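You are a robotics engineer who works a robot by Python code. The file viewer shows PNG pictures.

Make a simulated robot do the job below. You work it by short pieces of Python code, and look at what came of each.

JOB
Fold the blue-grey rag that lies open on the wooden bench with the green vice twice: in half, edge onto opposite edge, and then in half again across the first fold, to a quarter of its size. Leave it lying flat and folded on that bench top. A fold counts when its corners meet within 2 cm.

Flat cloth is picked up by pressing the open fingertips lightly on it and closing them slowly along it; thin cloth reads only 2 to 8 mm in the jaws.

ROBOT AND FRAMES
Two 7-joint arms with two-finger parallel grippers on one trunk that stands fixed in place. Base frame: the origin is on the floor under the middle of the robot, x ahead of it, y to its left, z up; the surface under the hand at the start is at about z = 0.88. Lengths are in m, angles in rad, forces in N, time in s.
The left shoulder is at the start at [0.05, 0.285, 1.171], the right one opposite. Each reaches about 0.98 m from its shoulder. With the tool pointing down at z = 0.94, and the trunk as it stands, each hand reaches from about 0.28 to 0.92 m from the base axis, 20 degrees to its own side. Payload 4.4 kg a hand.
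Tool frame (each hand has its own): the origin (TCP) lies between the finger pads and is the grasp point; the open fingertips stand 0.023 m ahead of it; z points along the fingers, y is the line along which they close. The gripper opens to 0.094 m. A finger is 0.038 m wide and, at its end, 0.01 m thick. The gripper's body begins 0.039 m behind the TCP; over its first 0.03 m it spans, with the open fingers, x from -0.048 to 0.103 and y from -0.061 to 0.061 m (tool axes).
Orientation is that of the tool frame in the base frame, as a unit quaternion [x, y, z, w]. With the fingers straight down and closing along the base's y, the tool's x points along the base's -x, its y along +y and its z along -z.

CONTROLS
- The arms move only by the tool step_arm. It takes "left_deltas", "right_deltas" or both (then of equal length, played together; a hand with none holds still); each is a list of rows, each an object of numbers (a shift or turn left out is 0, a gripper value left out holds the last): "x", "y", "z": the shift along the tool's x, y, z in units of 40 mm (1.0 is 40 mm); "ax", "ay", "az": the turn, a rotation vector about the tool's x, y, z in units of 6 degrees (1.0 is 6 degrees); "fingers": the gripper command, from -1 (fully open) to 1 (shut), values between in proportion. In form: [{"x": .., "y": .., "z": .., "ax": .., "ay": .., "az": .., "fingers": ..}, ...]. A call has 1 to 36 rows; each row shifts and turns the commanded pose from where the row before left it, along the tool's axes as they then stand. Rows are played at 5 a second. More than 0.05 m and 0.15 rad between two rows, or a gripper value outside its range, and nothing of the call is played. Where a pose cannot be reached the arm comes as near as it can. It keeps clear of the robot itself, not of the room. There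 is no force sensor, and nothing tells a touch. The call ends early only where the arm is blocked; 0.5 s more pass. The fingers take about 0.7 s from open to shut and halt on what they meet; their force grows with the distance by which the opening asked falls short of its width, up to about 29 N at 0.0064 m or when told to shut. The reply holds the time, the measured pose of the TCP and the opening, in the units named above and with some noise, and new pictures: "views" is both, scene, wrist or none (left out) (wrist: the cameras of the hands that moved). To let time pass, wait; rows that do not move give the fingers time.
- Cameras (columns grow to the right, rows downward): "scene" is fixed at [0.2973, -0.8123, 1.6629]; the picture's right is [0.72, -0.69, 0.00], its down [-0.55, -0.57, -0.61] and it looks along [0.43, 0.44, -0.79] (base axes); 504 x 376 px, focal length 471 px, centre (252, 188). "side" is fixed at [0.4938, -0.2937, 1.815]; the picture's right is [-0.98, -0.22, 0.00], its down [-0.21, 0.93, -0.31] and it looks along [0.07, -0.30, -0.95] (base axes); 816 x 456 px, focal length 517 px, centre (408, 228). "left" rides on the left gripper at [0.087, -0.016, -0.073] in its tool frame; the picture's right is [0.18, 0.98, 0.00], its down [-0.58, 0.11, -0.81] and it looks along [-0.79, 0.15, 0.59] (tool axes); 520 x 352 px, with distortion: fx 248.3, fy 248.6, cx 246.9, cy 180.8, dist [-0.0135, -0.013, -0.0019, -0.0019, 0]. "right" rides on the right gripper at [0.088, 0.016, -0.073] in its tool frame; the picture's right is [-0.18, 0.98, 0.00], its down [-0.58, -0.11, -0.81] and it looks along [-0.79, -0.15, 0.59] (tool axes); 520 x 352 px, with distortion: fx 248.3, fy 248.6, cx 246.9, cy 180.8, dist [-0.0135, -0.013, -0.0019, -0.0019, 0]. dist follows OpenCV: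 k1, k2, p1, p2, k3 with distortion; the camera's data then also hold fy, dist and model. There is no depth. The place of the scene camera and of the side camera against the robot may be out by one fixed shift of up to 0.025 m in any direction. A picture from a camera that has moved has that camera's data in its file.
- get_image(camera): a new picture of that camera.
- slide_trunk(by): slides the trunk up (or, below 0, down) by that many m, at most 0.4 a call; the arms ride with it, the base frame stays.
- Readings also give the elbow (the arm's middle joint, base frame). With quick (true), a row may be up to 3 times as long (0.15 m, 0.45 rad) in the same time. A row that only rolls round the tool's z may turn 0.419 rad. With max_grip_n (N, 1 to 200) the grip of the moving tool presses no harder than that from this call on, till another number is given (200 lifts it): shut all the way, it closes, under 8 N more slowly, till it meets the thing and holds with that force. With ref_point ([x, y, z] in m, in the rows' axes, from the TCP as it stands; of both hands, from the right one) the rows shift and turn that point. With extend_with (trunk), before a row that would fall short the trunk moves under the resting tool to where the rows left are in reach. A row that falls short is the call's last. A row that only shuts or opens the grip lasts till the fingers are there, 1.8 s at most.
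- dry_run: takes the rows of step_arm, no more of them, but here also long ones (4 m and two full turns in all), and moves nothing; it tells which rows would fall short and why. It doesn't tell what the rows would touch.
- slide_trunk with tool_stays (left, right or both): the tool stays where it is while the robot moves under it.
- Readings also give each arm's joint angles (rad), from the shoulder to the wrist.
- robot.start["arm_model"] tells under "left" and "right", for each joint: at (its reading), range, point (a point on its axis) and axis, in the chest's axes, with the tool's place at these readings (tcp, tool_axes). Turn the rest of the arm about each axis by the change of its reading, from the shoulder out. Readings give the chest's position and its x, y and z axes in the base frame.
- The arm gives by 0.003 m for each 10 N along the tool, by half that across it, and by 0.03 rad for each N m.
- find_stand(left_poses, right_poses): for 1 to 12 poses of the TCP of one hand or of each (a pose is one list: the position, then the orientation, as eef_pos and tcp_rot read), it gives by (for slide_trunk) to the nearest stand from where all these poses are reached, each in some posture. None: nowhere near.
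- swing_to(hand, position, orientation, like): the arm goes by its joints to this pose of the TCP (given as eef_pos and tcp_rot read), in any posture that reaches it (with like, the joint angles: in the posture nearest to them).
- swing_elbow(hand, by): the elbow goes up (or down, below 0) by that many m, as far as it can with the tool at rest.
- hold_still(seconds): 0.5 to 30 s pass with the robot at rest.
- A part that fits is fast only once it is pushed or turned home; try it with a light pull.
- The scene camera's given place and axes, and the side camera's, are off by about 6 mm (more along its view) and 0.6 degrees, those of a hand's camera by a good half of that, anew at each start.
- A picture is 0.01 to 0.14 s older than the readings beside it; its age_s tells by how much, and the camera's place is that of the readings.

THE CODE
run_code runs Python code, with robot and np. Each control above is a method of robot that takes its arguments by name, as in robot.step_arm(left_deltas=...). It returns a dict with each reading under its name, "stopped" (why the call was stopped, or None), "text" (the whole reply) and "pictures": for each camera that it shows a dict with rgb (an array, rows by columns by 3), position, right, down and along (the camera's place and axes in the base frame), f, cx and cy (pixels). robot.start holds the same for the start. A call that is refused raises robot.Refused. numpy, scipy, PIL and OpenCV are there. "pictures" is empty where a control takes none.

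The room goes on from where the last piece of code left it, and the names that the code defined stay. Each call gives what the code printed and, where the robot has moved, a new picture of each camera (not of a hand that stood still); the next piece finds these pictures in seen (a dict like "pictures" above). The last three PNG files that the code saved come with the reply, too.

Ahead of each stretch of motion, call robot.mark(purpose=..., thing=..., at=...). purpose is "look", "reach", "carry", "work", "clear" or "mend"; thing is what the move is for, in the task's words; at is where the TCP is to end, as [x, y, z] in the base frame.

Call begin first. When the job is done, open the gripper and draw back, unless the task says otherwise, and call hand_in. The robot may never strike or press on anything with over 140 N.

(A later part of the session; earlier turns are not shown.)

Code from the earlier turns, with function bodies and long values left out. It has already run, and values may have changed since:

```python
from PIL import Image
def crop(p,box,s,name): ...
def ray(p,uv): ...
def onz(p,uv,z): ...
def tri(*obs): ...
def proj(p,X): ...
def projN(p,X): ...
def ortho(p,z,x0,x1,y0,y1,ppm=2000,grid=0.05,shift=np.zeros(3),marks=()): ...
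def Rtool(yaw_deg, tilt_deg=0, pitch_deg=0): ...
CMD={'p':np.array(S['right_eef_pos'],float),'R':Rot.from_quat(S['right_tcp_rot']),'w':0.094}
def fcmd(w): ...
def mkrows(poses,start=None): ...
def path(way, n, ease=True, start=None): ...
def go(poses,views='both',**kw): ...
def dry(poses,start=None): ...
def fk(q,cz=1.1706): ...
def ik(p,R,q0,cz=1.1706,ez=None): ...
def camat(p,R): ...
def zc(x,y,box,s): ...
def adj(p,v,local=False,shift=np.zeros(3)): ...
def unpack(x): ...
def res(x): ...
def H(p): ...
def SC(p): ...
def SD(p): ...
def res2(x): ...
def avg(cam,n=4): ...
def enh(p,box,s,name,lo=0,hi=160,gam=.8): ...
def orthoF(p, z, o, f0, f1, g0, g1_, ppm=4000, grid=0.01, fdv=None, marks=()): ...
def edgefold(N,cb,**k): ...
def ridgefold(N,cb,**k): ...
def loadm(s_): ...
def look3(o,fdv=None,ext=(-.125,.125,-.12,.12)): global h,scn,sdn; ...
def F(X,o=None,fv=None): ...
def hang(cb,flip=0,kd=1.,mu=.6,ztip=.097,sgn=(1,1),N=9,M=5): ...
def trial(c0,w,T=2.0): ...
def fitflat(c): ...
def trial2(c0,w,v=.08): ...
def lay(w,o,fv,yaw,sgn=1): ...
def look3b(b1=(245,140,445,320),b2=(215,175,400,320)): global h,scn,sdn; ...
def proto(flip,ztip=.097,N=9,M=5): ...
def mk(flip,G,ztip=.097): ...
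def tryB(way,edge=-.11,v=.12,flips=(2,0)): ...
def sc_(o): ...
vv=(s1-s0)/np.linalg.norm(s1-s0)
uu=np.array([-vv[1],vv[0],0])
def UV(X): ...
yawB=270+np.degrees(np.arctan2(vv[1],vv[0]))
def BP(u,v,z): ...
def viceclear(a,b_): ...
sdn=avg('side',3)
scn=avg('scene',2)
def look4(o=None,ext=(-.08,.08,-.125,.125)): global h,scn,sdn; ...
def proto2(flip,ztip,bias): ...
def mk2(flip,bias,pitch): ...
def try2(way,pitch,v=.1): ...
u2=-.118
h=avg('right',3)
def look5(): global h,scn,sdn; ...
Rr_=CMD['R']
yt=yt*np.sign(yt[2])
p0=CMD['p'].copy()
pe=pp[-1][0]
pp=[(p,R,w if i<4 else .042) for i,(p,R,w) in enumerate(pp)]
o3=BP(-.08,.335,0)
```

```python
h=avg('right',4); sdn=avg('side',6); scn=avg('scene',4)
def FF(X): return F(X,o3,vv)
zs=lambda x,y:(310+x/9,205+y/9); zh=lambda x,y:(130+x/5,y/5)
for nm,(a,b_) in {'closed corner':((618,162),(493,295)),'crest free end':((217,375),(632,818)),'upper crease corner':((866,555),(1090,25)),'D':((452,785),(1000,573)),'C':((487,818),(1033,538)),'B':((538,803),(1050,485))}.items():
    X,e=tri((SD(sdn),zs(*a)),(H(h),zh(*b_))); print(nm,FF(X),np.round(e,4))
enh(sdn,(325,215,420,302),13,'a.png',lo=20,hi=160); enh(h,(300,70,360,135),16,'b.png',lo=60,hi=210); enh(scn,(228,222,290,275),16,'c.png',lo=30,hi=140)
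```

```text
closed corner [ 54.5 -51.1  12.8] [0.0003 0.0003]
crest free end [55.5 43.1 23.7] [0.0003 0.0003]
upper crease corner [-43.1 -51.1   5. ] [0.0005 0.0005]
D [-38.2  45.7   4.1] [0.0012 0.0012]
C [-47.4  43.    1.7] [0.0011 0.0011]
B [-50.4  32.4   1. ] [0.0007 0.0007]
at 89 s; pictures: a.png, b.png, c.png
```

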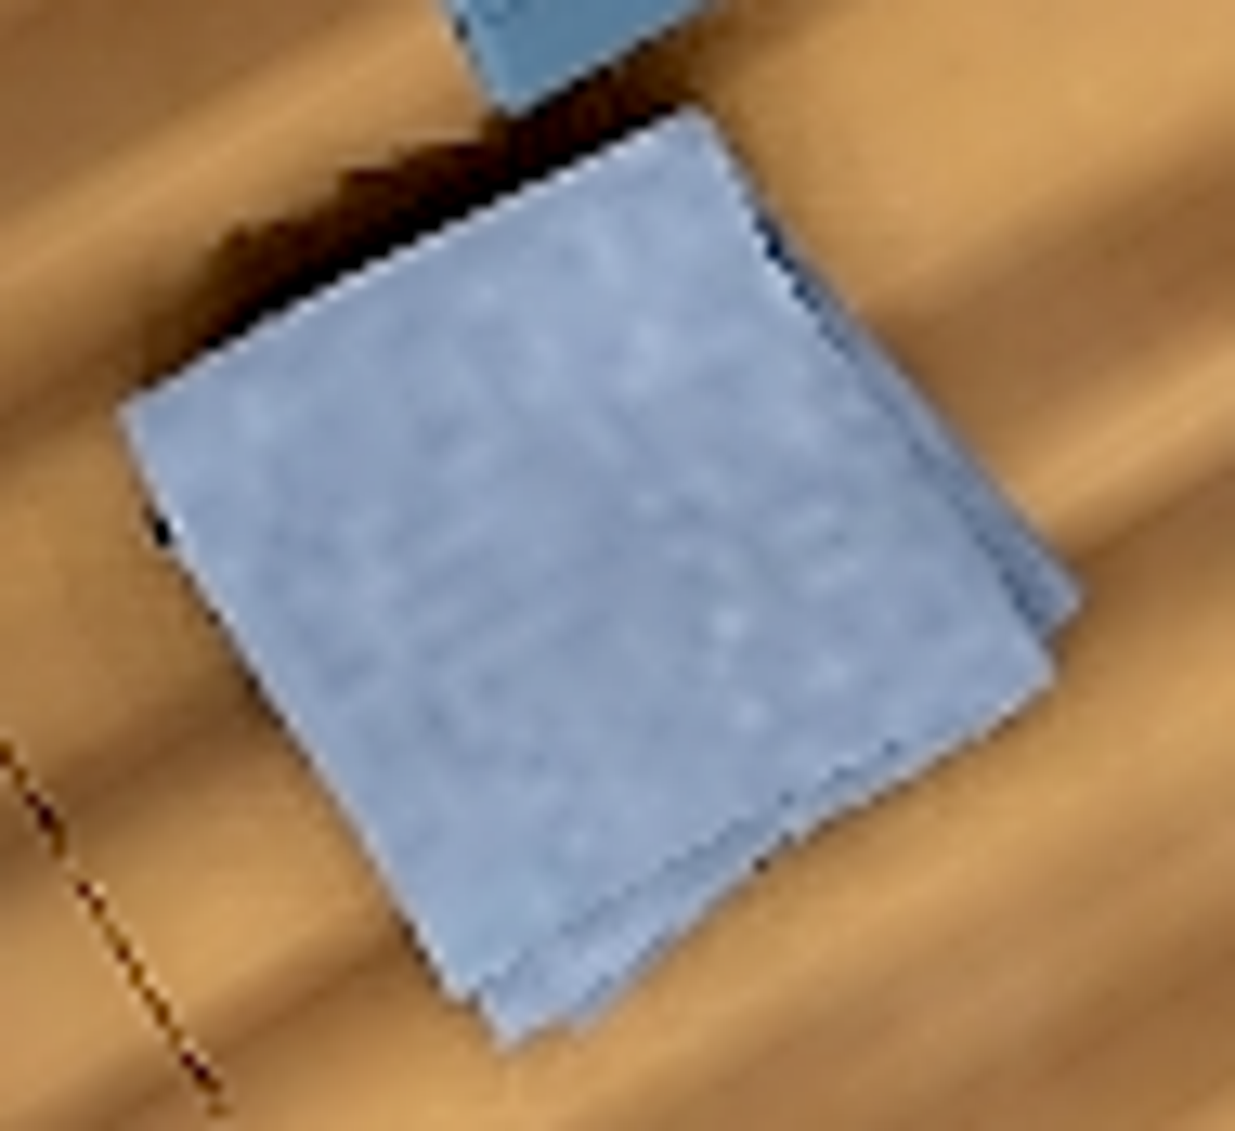

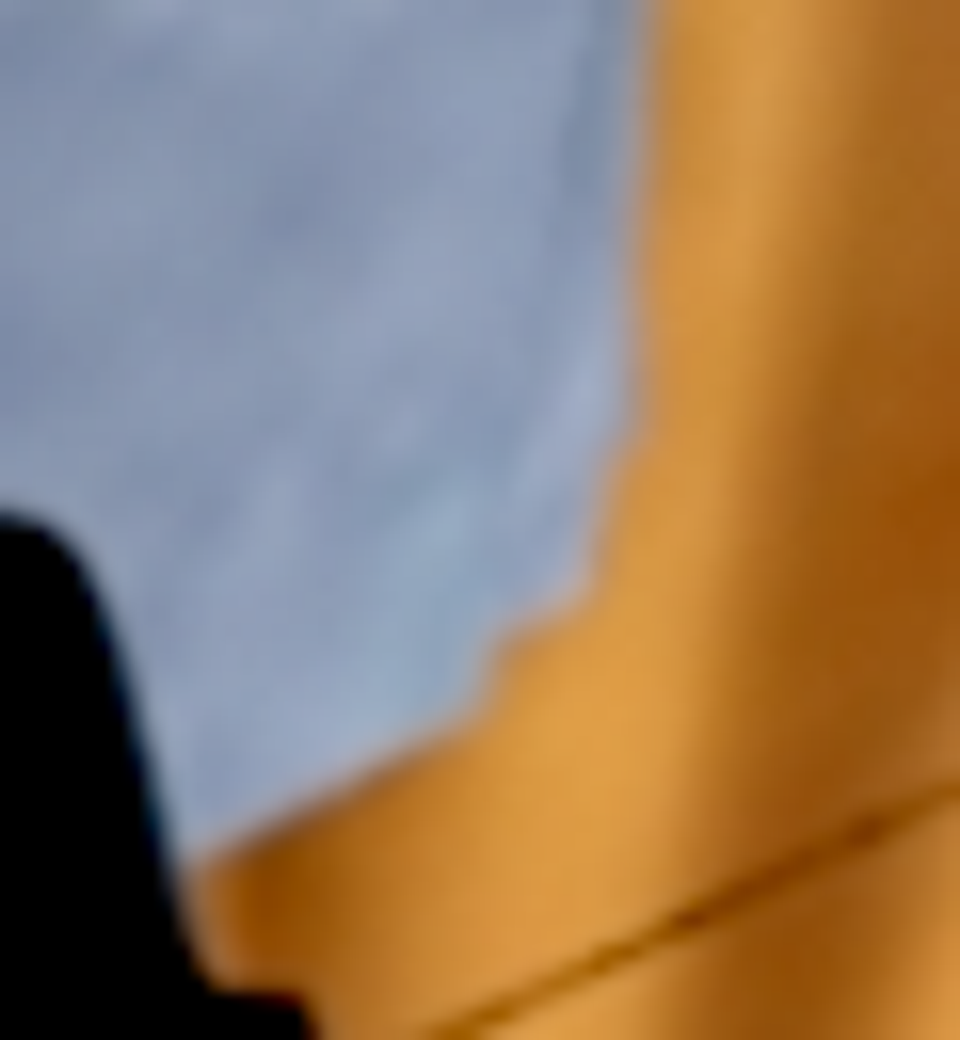

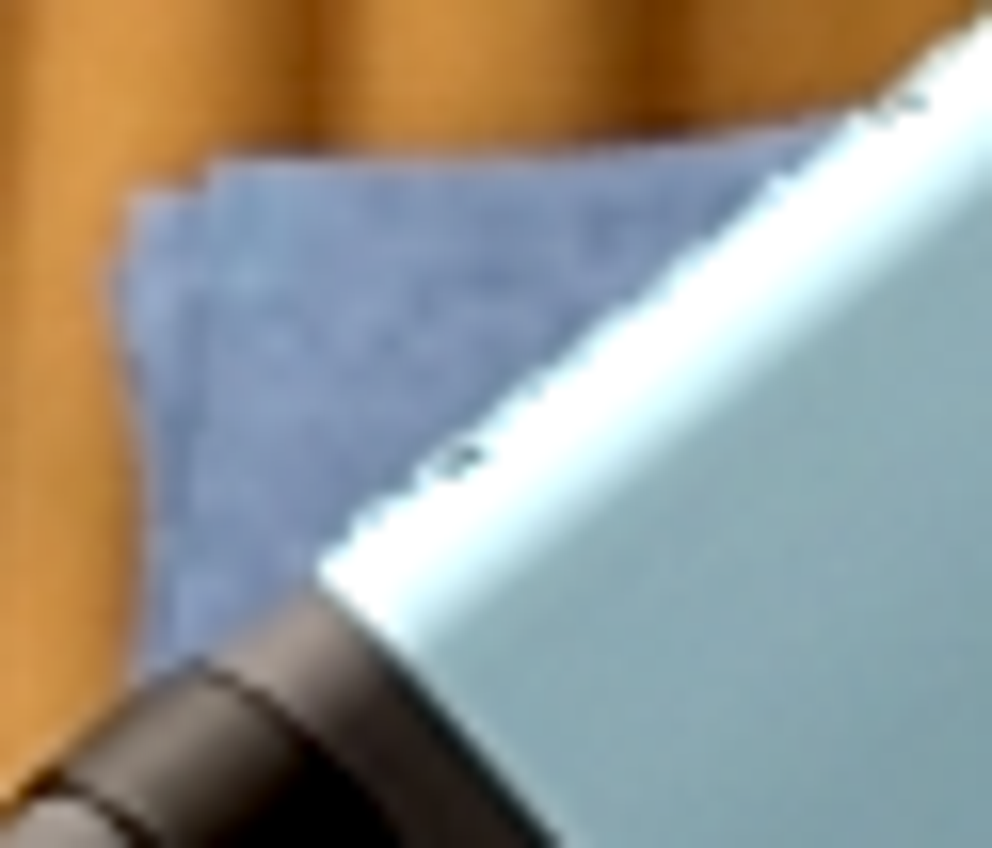

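```python
c4=o3+0.044*vv-0.004*uu; R4=Rtool(yawB+90)
robot.mark(purpose="work",thing="pat the rag's second fold flat",at=[float(c4[0]),float(c4[1]),0.908])
pp=path([(np.r_[(c4+.012*vv-.01*uu)[:2],.965],Rtool(yawB+60,-7),.07),(np.r_[c4[:2],.942],R4,.07)],15)
pp=[(p,R,w) for (p,R,_),w in zip(pp,[.048,.054,.06,.065]+[.07]*11)]
pp+=[(np.r_[c4[:2],z],R4,.07) for z in (.934,.927,.921,.916,.912,.909,.907)]
dry(pp); r=go(pp)
def look6():
    global h,sdn,scn
    h=avg('right',3); sdn=avg('side',5); scn=avg('scene',3)
    enh(h,(40,0,480,230),3,'a.png',hi=200); enh(sdn,(325,215,420,302),12,'b.png',lo=20,hi=160)
    Image.fromarray(np.hstack([orthoF(p,.884,o3,-.075,.075,-.075,.085,ppm=4000,grid=.01,fdv=vv) for p in (SD(sdn),SC(scn),H(h))])).save('c.png')
look6()
```

```text
every row is in reach
stopped None t 93.8 pos [0.6427, -0.5512, 0.9087] err mm [ 0.1684 -0.0832  1.7   ] rot err [0.     0.     0.2188] w 0.0697 elbow [0.2598, -0.6488, 1.137] chest [-0.0004, 0.0005, 1.1703]
at 94 s; pictures: scene, right, side, a.png, b.png, c.png
```

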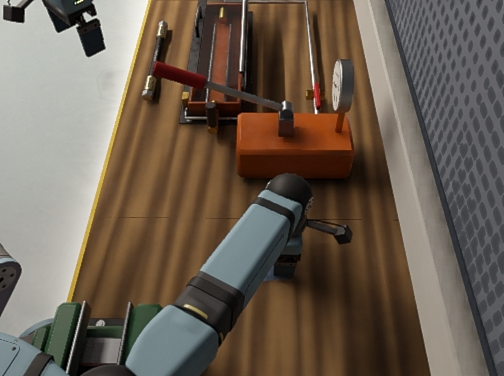

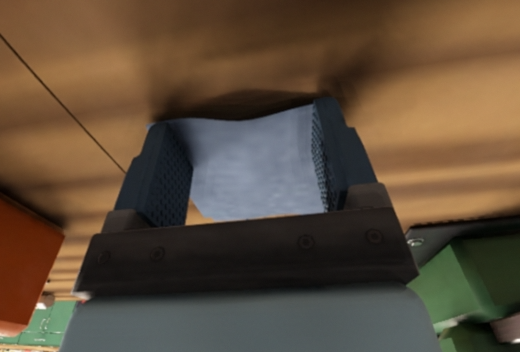

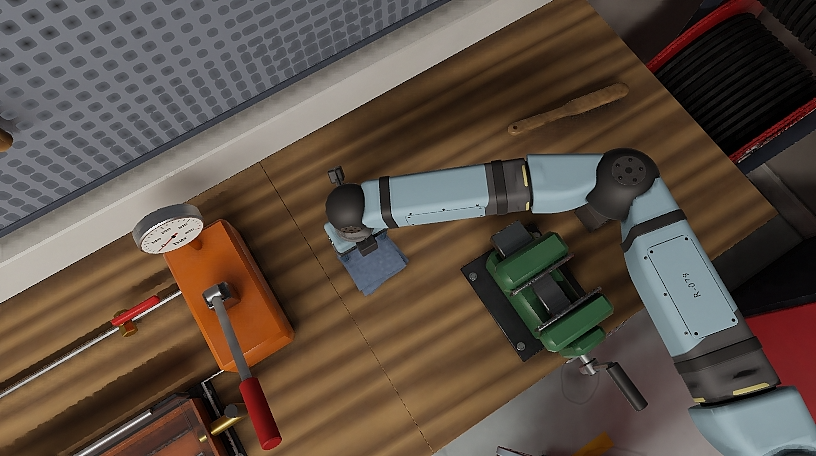

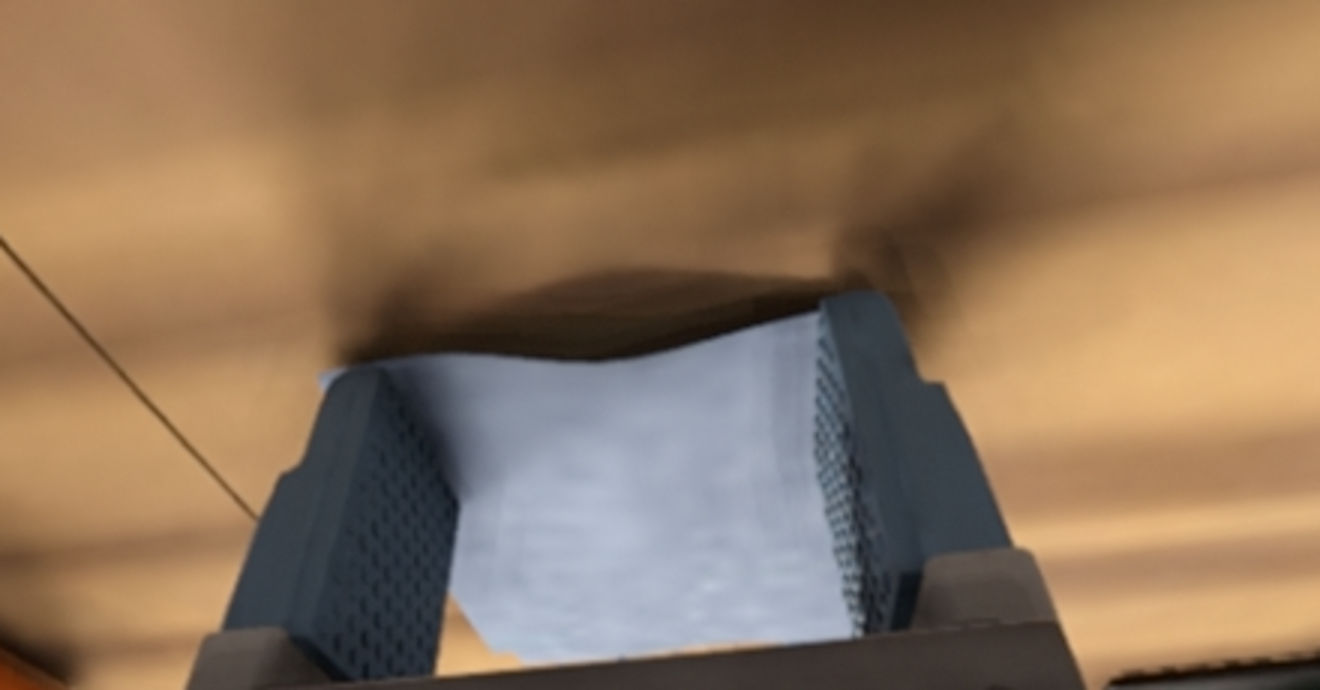

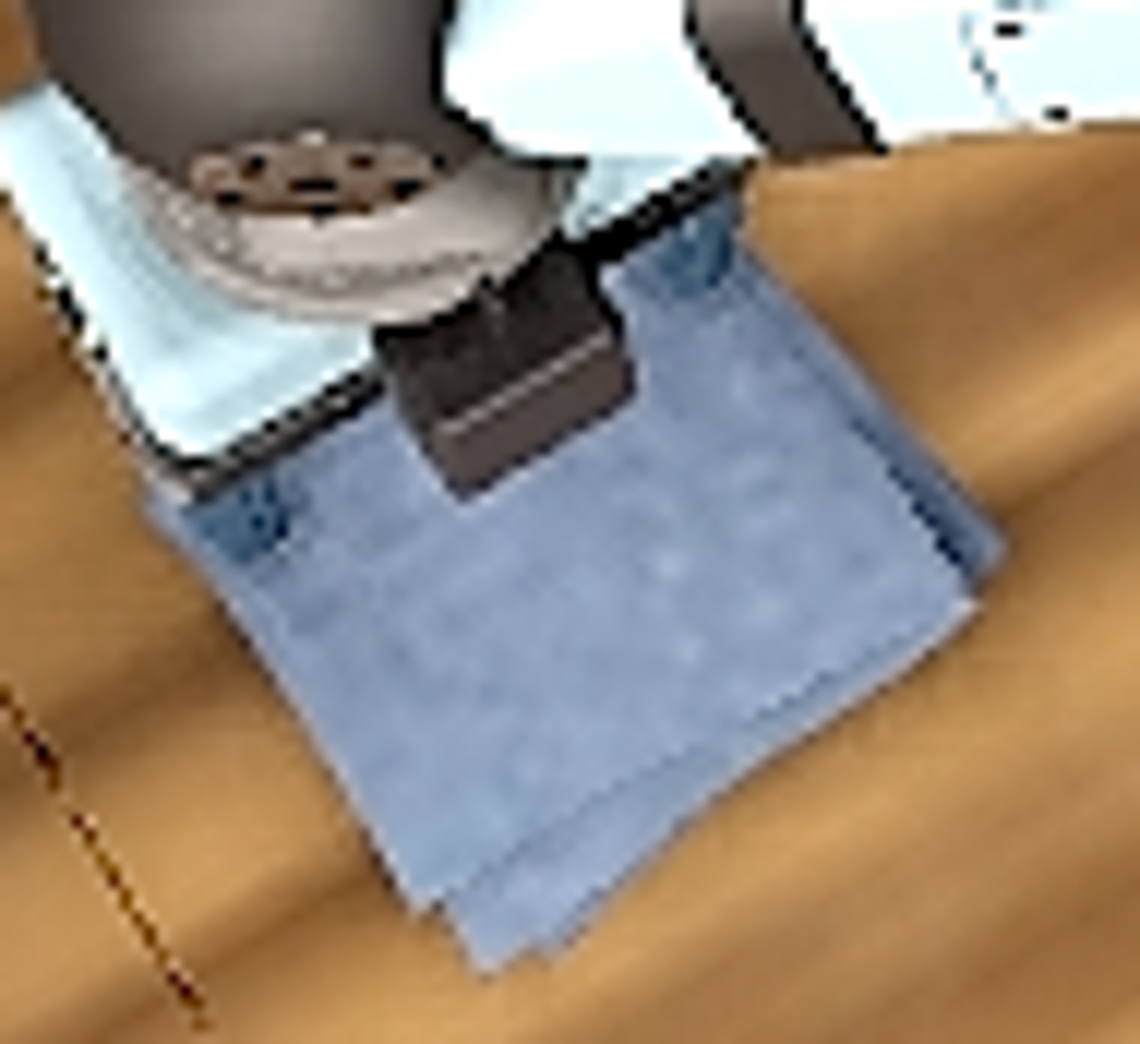

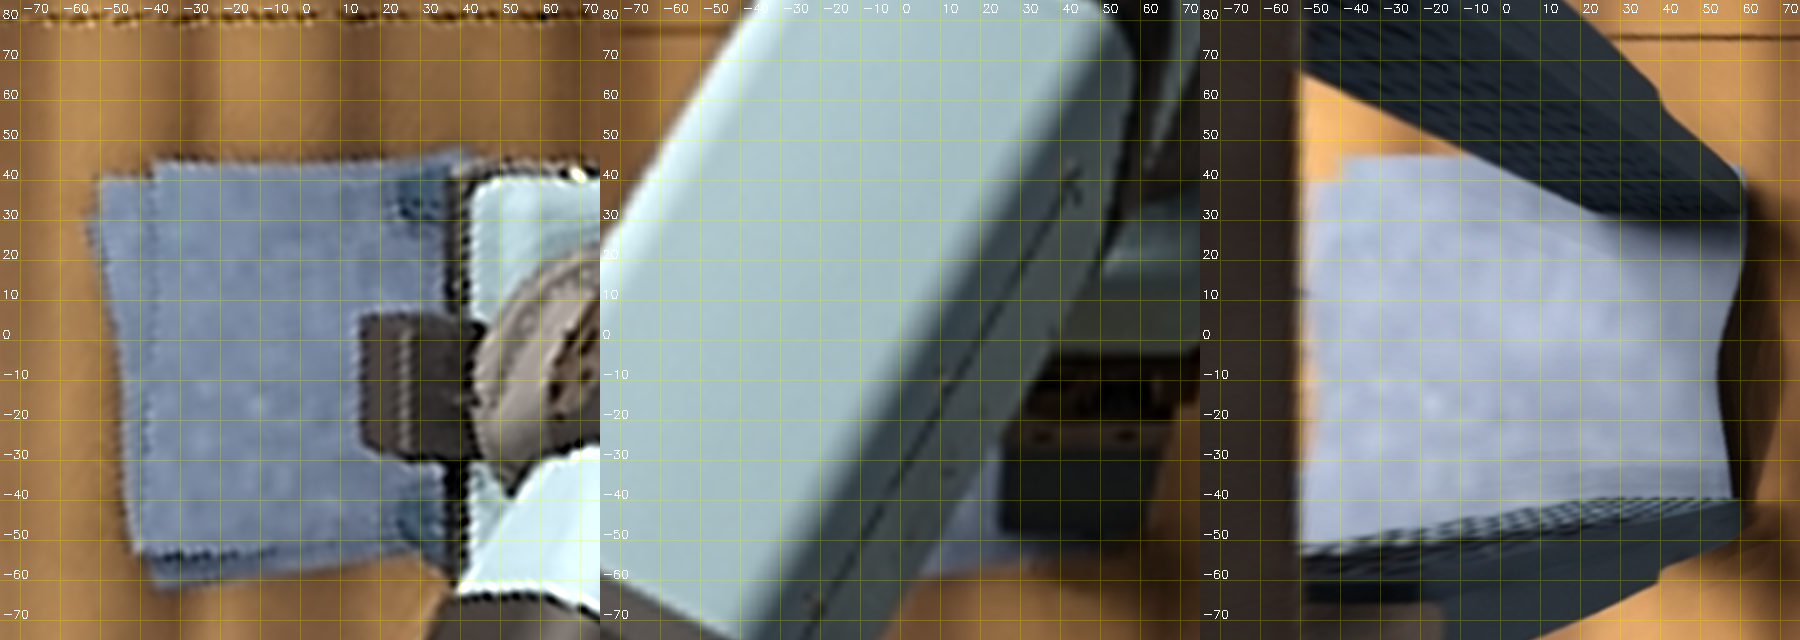

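```python
import inspect
print(CMD)
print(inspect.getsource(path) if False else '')
p=CMD['p'].copy() if isinstance(CMD,dict) else None
print(type(CMD))
```

```text
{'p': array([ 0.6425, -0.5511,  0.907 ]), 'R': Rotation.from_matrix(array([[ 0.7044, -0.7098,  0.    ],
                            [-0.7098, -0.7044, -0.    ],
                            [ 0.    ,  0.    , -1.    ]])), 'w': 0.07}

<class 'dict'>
at 94 s; pictures: none, as the robot has not moved
```

```python
tgt=CMD['p'].copy(); tgt[2]=0.965
robot.mark(purpose="clear",thing="the folded rag",at=[float(x) for x in tgt])
ps=path([(tgt,CMD['R'],0.07)],4)
go(ps)
r=look6()
print(type(r))
```

```text
stopped None t 94.9 pos [0.6414, -0.5514, 0.9645] err mm [-1.1316 -0.2832 -0.5   ] rot err [0.     0.     0.2188] w 0.0699 elbow [0.2539, -0.6515, 1.1543] chest [-0.0001, 0.0002, 1.1702]
<class 'NoneType'>
at 95 s; pictures: scene, right, side, a.png, b.png, c.png
```

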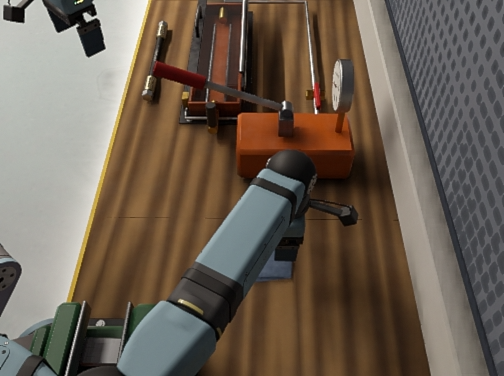

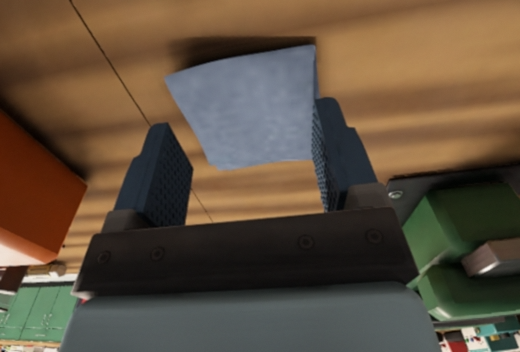

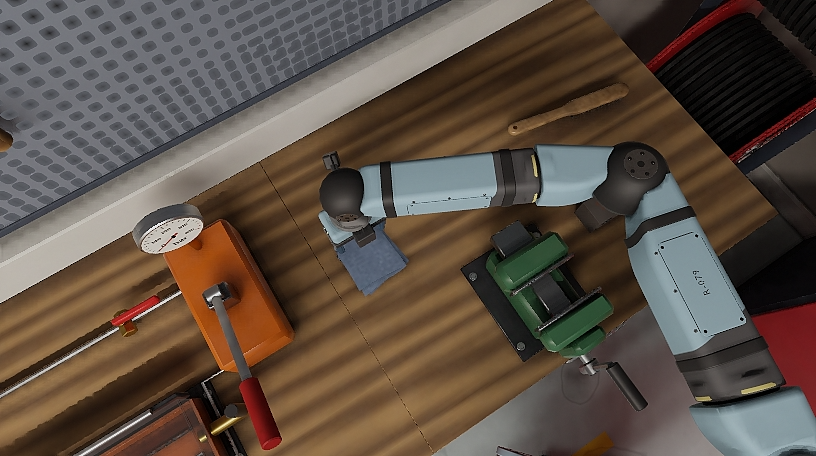

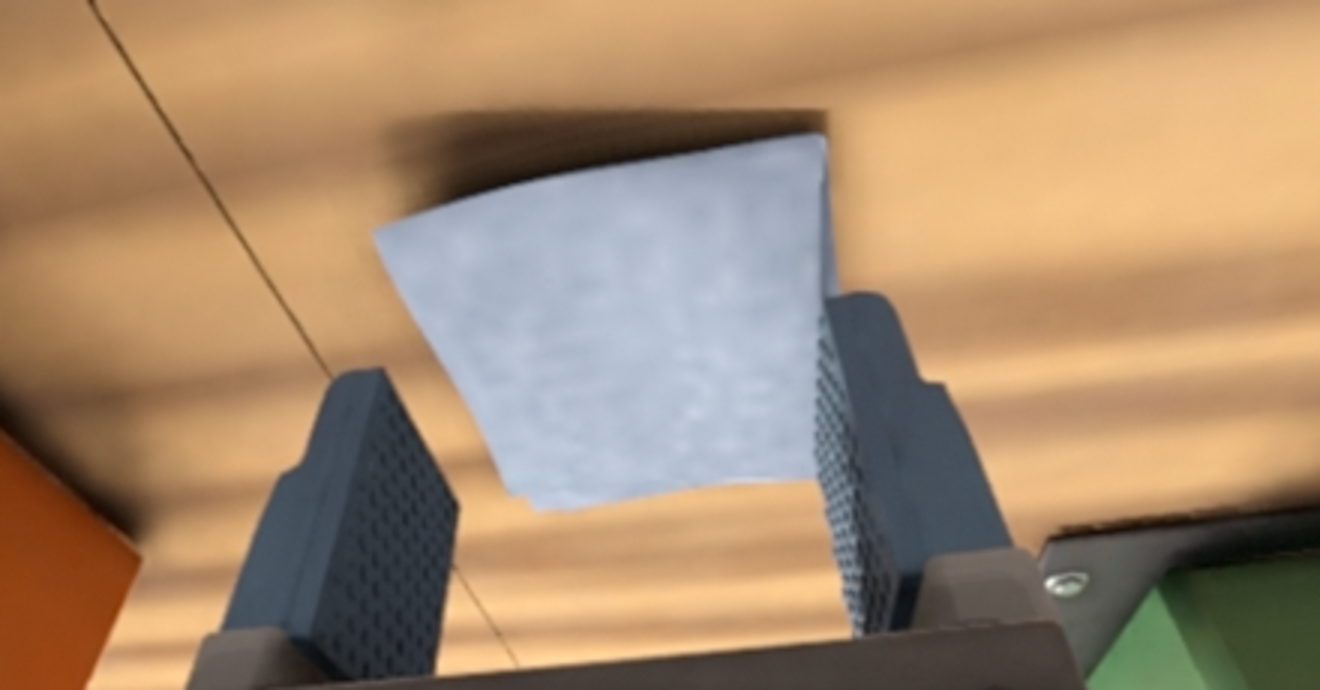

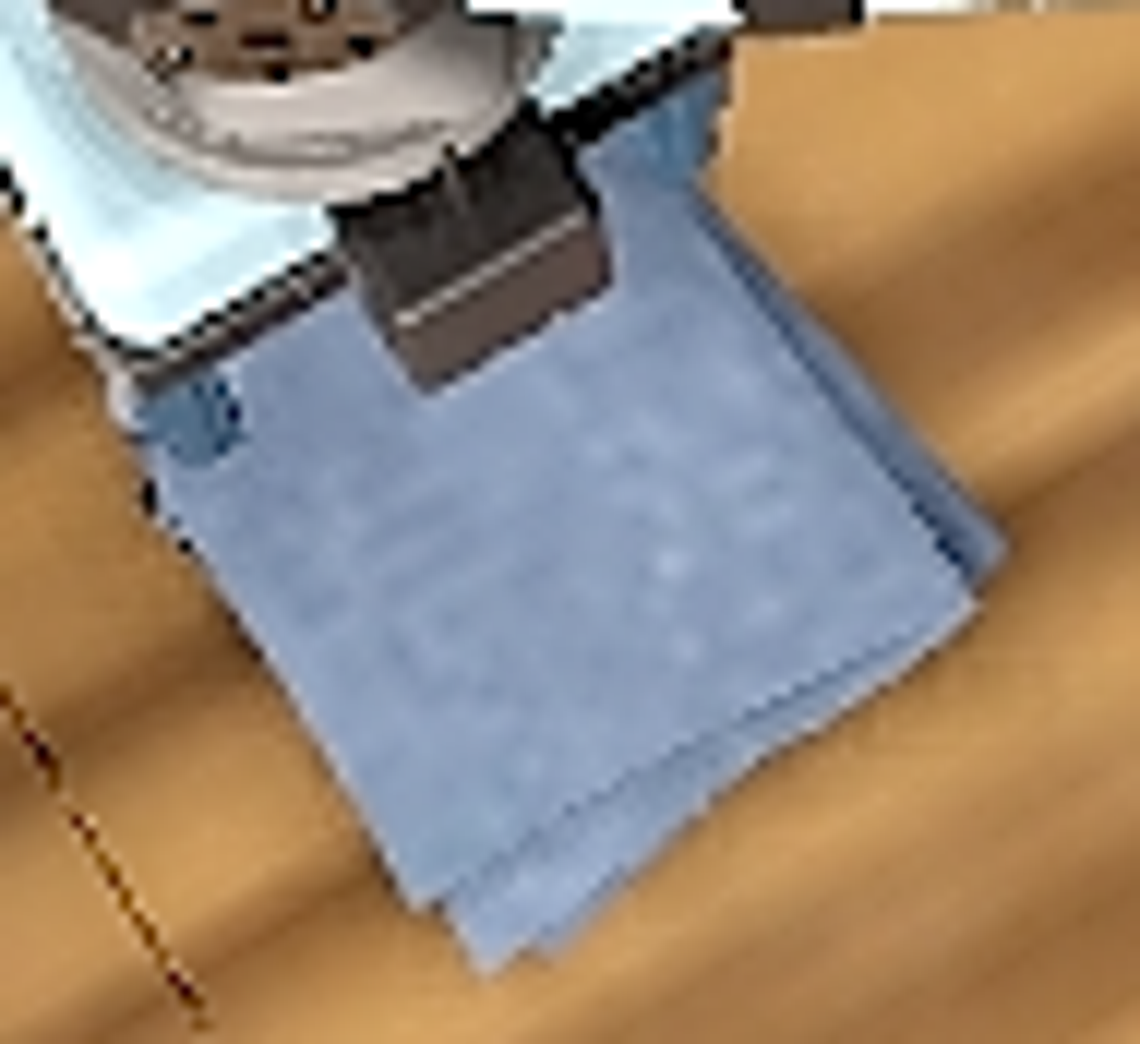

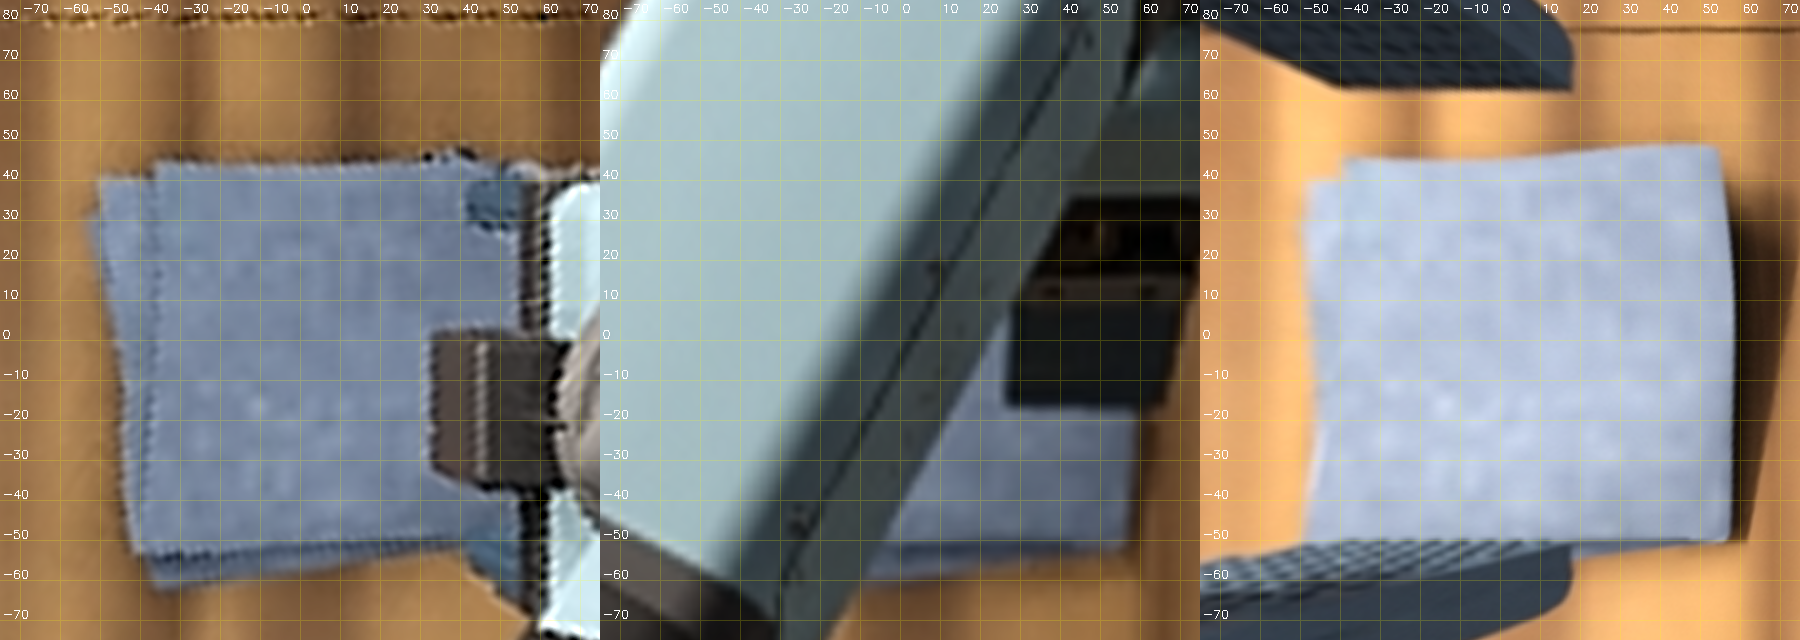

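```python
import os
import json
print(open('pics/348_side.json').read()[:600])
idx=[]
for f in os.listdir('pics'):
    if f.endswith('_side.json'):
        n=int(f.split('_')[0]); j=json.load(open('pics/'+f)); idx.append((n,j))
idx.sort(key=lambda x:x[0])
print([(n,j.get('time',j.get('t'))) for n,j in idx][-90:])
```

```text
{"position": [0.4938, -0.2937, 1.815], "right": [-0.9759, -0.2181, 0.0], "down": [-0.2077, 0.9294, -0.3052], "along": [0.0666, -0.2978, -0.9523], "f": 517.4, "cx": 408.0, "cy": 228.0, "age_s": 0.124}
[(127, None), (132, None), (135, None), (136, None), (139, None), (143, None), (144, None), (145, None), (146, None), (152, None), (156, None), (157, None), (160, None), (163, None), (164, None), (167, None), (170, None), (171, None), (174, None), (178, None), (179, None), (182, None), (186, None), (187, None), (190, None), (196, None), (197, None), (198, None), (201, None), (205, None), (206, None), (207, None), (210, None), (214, None), (215, None), (216, None), (219, None), (223, None), (224, None), (225, None), (228, None), (233, None), (234, None), (235, None), (238, None), (242, None), (243, None), (244, None), (247, None), (251, None), (252, None), (253, None), (256, None), (258, None), (262, None), (263, None), (266, None), (270, None), (271, None), (274, None), (282, None), (283, None), (284, None), (287, None), (292, None), (293, None), (294, None), (297, None), (302, None), (303, None), (304, None), (307, None), (312, None), (313, None), (314, None), (315, None), (316, None), (317, None), (327, None), (328, None), (329, None), (330, None), (331, None), (335, None), (340, None), (341, None), (342, None), (343, None), (344, None), (348, None)]
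at 95 s; pictures: none, as the robot has not moved
```

```python
from PIL import Image
import cv2
def loadpic(n,cam):
    j=json.load(open(f'pics/{n}_{cam}.json')); d={k:(np.array(v) if isinstance(v,list) else v) for k,v in j.items()}
    d['rgb']=np.array(Image.open(f'pics/{n}_{cam}.png').convert('RGB')); return d
tiles=[]
ns=[219,228,238,247,256,266,274,287,297,307,317,335]
for n in ns:
    d=loadpic(n,'side')
    im=orthoF(SD(d),0.882,o3,-0.09,0.19,-0.10,0.09,2000,0.02,fdv=vv)
    im=np.array(im).copy()
    cv2.putText(im,str(n),(200,40),cv2.FONT_HERSHEY_SIMPLEX,1,(255,255,255),2)
    tiles.append(im)
print(tiles[0].shape)
M=np.vstack([np.hstack(tiles[i:i+3]) for i in range(0,12,3)])
Image.fromarray(M).save('a.png')
```

```text
(380, 560, 3)
at 95 s; pictures: a.png
```

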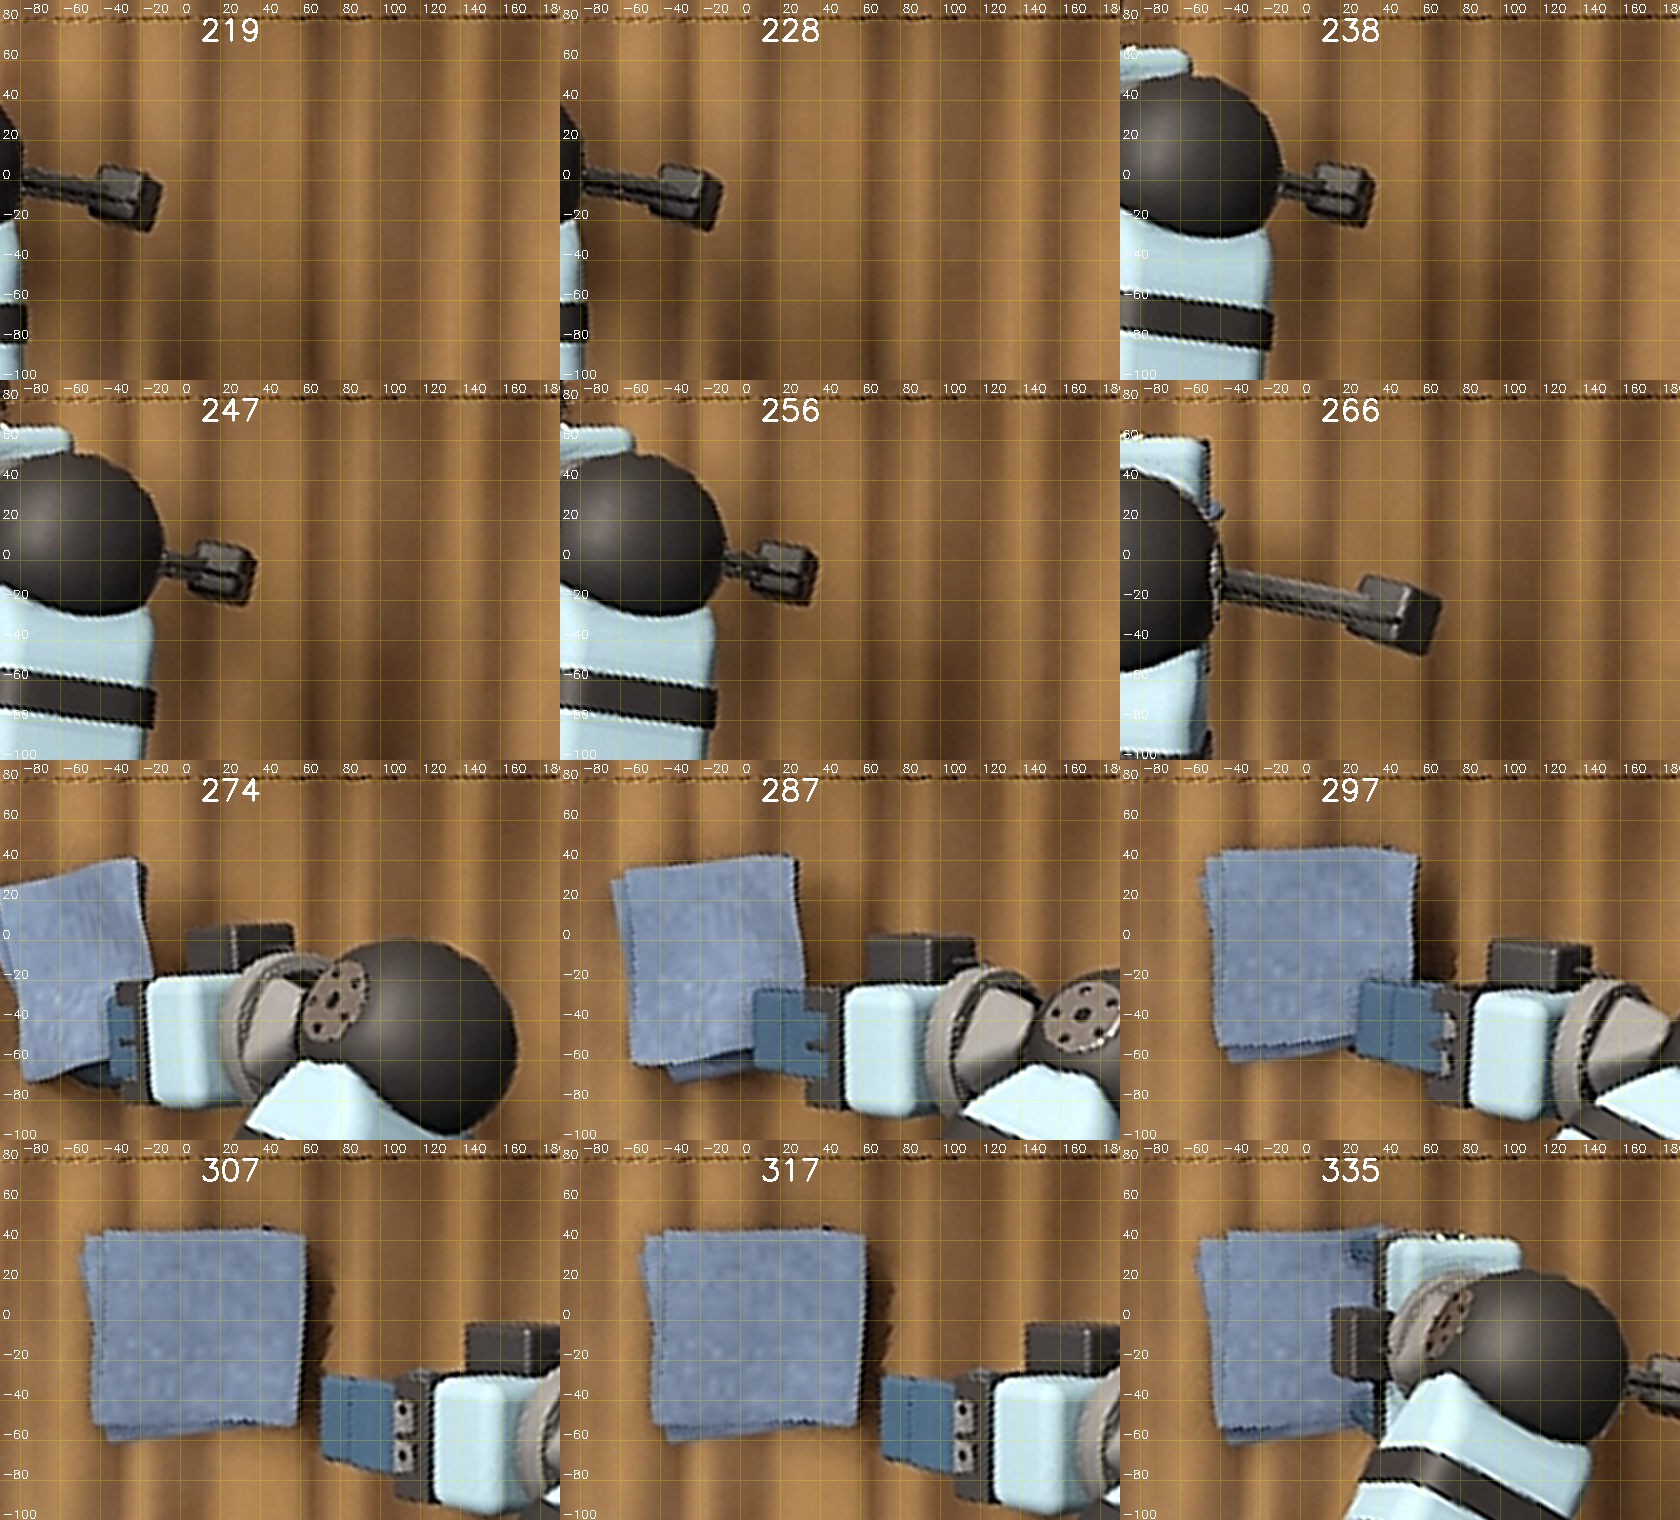

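```python
rs=sorted(int(f.split('_')[0]) for f in os.listdir('pics') if f.endswith('_right.json'))
print(rs[-40:])
tiles=[]
for n in [r for r in rs if r>=284][::1]:
    d=loadpic(n,'right'); print(n,np.round(FF(H(d)['position'])) if True else '')
```

```text
[248, 249, 250, 256, 258, 260, 261, 266, 268, 269, 274, 275, 276, 277, 279, 280, 281, 287, 289, 290, 291, 297, 299, 300, 301, 307, 308, 309, 310, 311, 323, 324, 325, 326, 335, 336, 337, 338, 339, 348]
287 [  42. -127.  138.]
289 [  77. -133.   94.]
290 [  77. -133.   94.]
291 [  77. -133.   94.]
297 [  77. -133.   94.]
299 [  96. -130.  167.]
300 [  96. -130.  167.]
301 [  96. -130.  167.]
307 [  96. -130.  167.]
308 [  96. -130.  167.]
309 [  96. -130.  167.]
310 [  96. -130.  167.]
311 [  96. -130.  167.]
323 [134. -22. 101.]
324 [134. -22. 101.]
325 [134. -22. 101.]
326 [134. -22. 101.]
335 [134. -22. 101.]
336 [134. -21. 158.]
337 [134. -21. 158.]
338 [134. -21. 158.]
339 [134. -21. 158.]
348 [134. -21. 158.]
at 95 s; pictures: none, as the robot has not moved
```

```python
def PF(v,u,z): return o3+vv*v/1000+uu*u/1000+np.array([0,0,z-0.88])
for pt in (3,-3):
    R=Rtool(yawB+90,0,pt); M=R.as_matrix()
    print(pt,'x.v',M[:,0]@vv,'x.z',M[2,0],'z.v',M[:,2]@vv)
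# corner coordinates from the present pictures
s=avg('side',8); 
im=orthoF(SD(s),0.883,o3,-0.07,-0.01,0.0,0.06,12000,0.005,fdv=vv)
hh=avg('right',6)
im2=orthoF(H(hh),0.883,o3,-0.07,-0.01,0.0,0.06,12000,0.005,fdv=vv)
Image.fromarray(np.hstack([np.array(im),np.array(im2)])).save('a.png')
```

```text
3 x.v 0.9986295347545743 x.z 0.05233595624294385 z.v 0.05233595624294385
-3 x.v 0.9986295347545743 x.z -0.05233595624294385 z.v -0.05233595624294385
at 95 s; pictures: a.png
```

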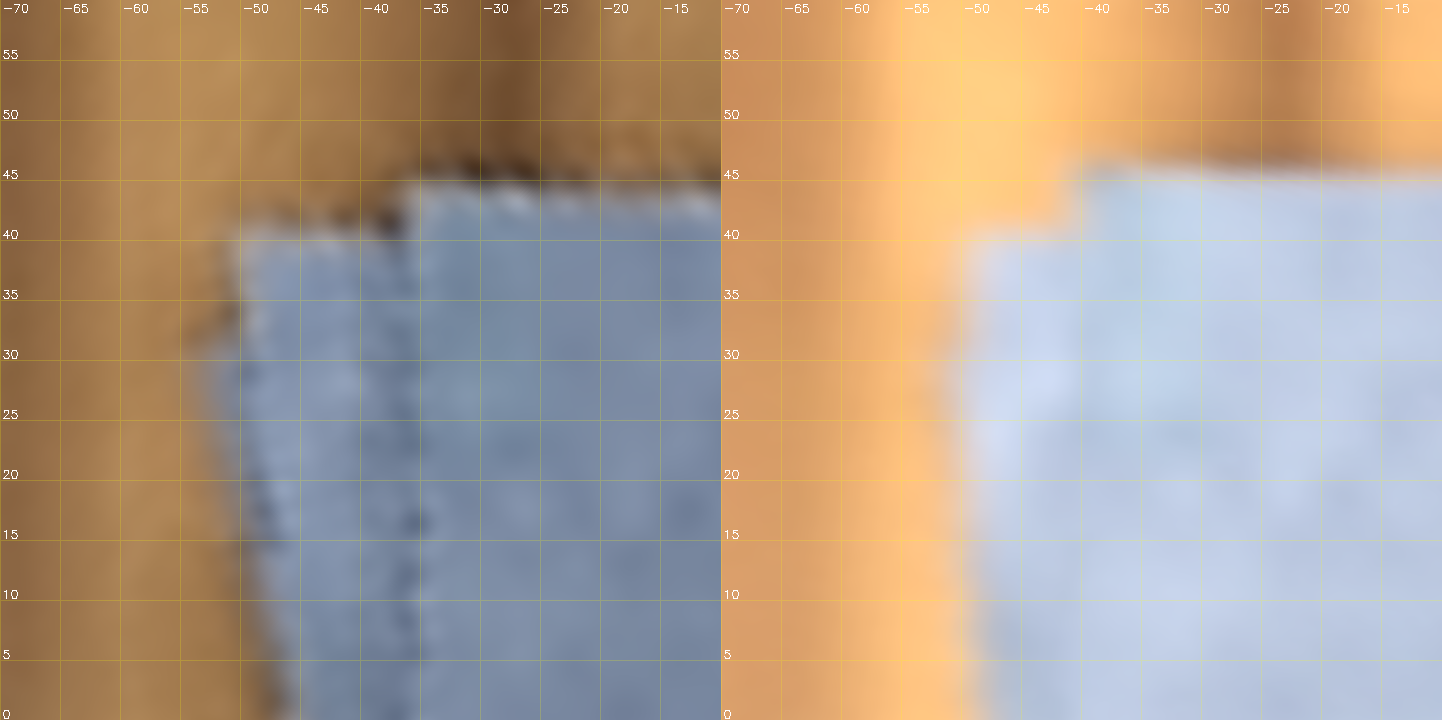

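```python
R5=Rtool(yawB+90,0,-3)
a=PF(-78,22,0.9036)
way=[(PF(-25,12,0.955),R5,0.04),(PF(-70,21,0.935),R5,0.012),(PF(-78,22,0.915),R5,0.008),(a,R5,0.008)]
ps=path(way,10)
for q in ps: print(np.round(FF(q[0]),1),round(q[2],4))
dry(ps)
```

```text
[35.8 -2.  84.8] 0.0665
[23.5  1.  83.9] 0.0611
[ 8.2  4.6 81.7] 0.0544
[-9.3  8.6 78.4] 0.0468
[-27.9  12.6  74.3] 0.0383
[-48.7  17.   67.9] 0.0267
[-65.8  20.3  58.9] 0.0159
[-75.1  21.7  46.6] 0.0101
[-78.   22.   32.7] 0.008
[-78.   22.   23.6] 0.008
every row is in reach
at 95 s; pictures: scene, side
```

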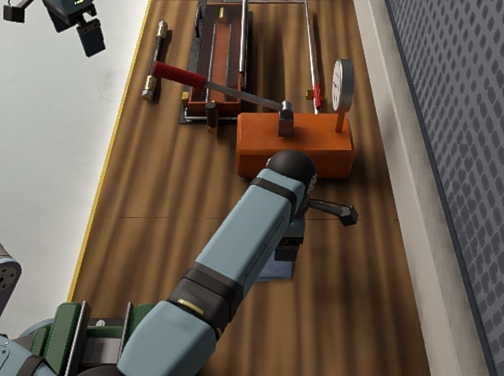

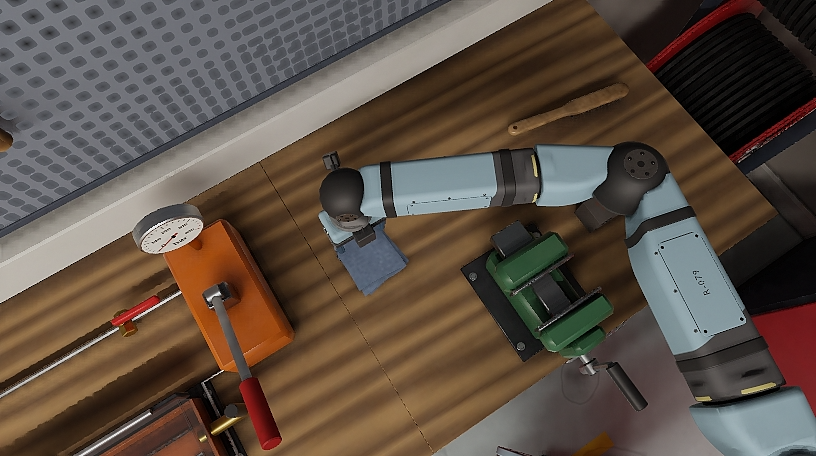

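```python
robot.mark(purpose="reach",thing="the rag's protruding inner corners",at=[float(x) for x in a])
ps=ps[:-1]+[(PF(-78,22,0.9065),R5,0.008),(a,R5,0.008)]
go(ps)
hh=avg('right',5)
im2=orthoF(H(hh),0.882,o3,-0.08,0.02,-0.02,0.06,9000,0.005,fdv=vv)
Image.fromarray(np.array(im2)).save('b.png')
enh(hh,(130,20,390,240),5,'a.png')
```

```text
stopped None t 97.6 pos [0.5755, -0.4468, 0.9051] err mm [ 0.4575 -0.5889  1.5   ] rot err [-0.0966  0.0651  0.327 ] w 0.0097 elbow [0.2447, -0.6545, 1.1389] chest [0.0005, -0.0003, 1.1692]
at 98 s; pictures: scene, right, side, b.png, a.png
```

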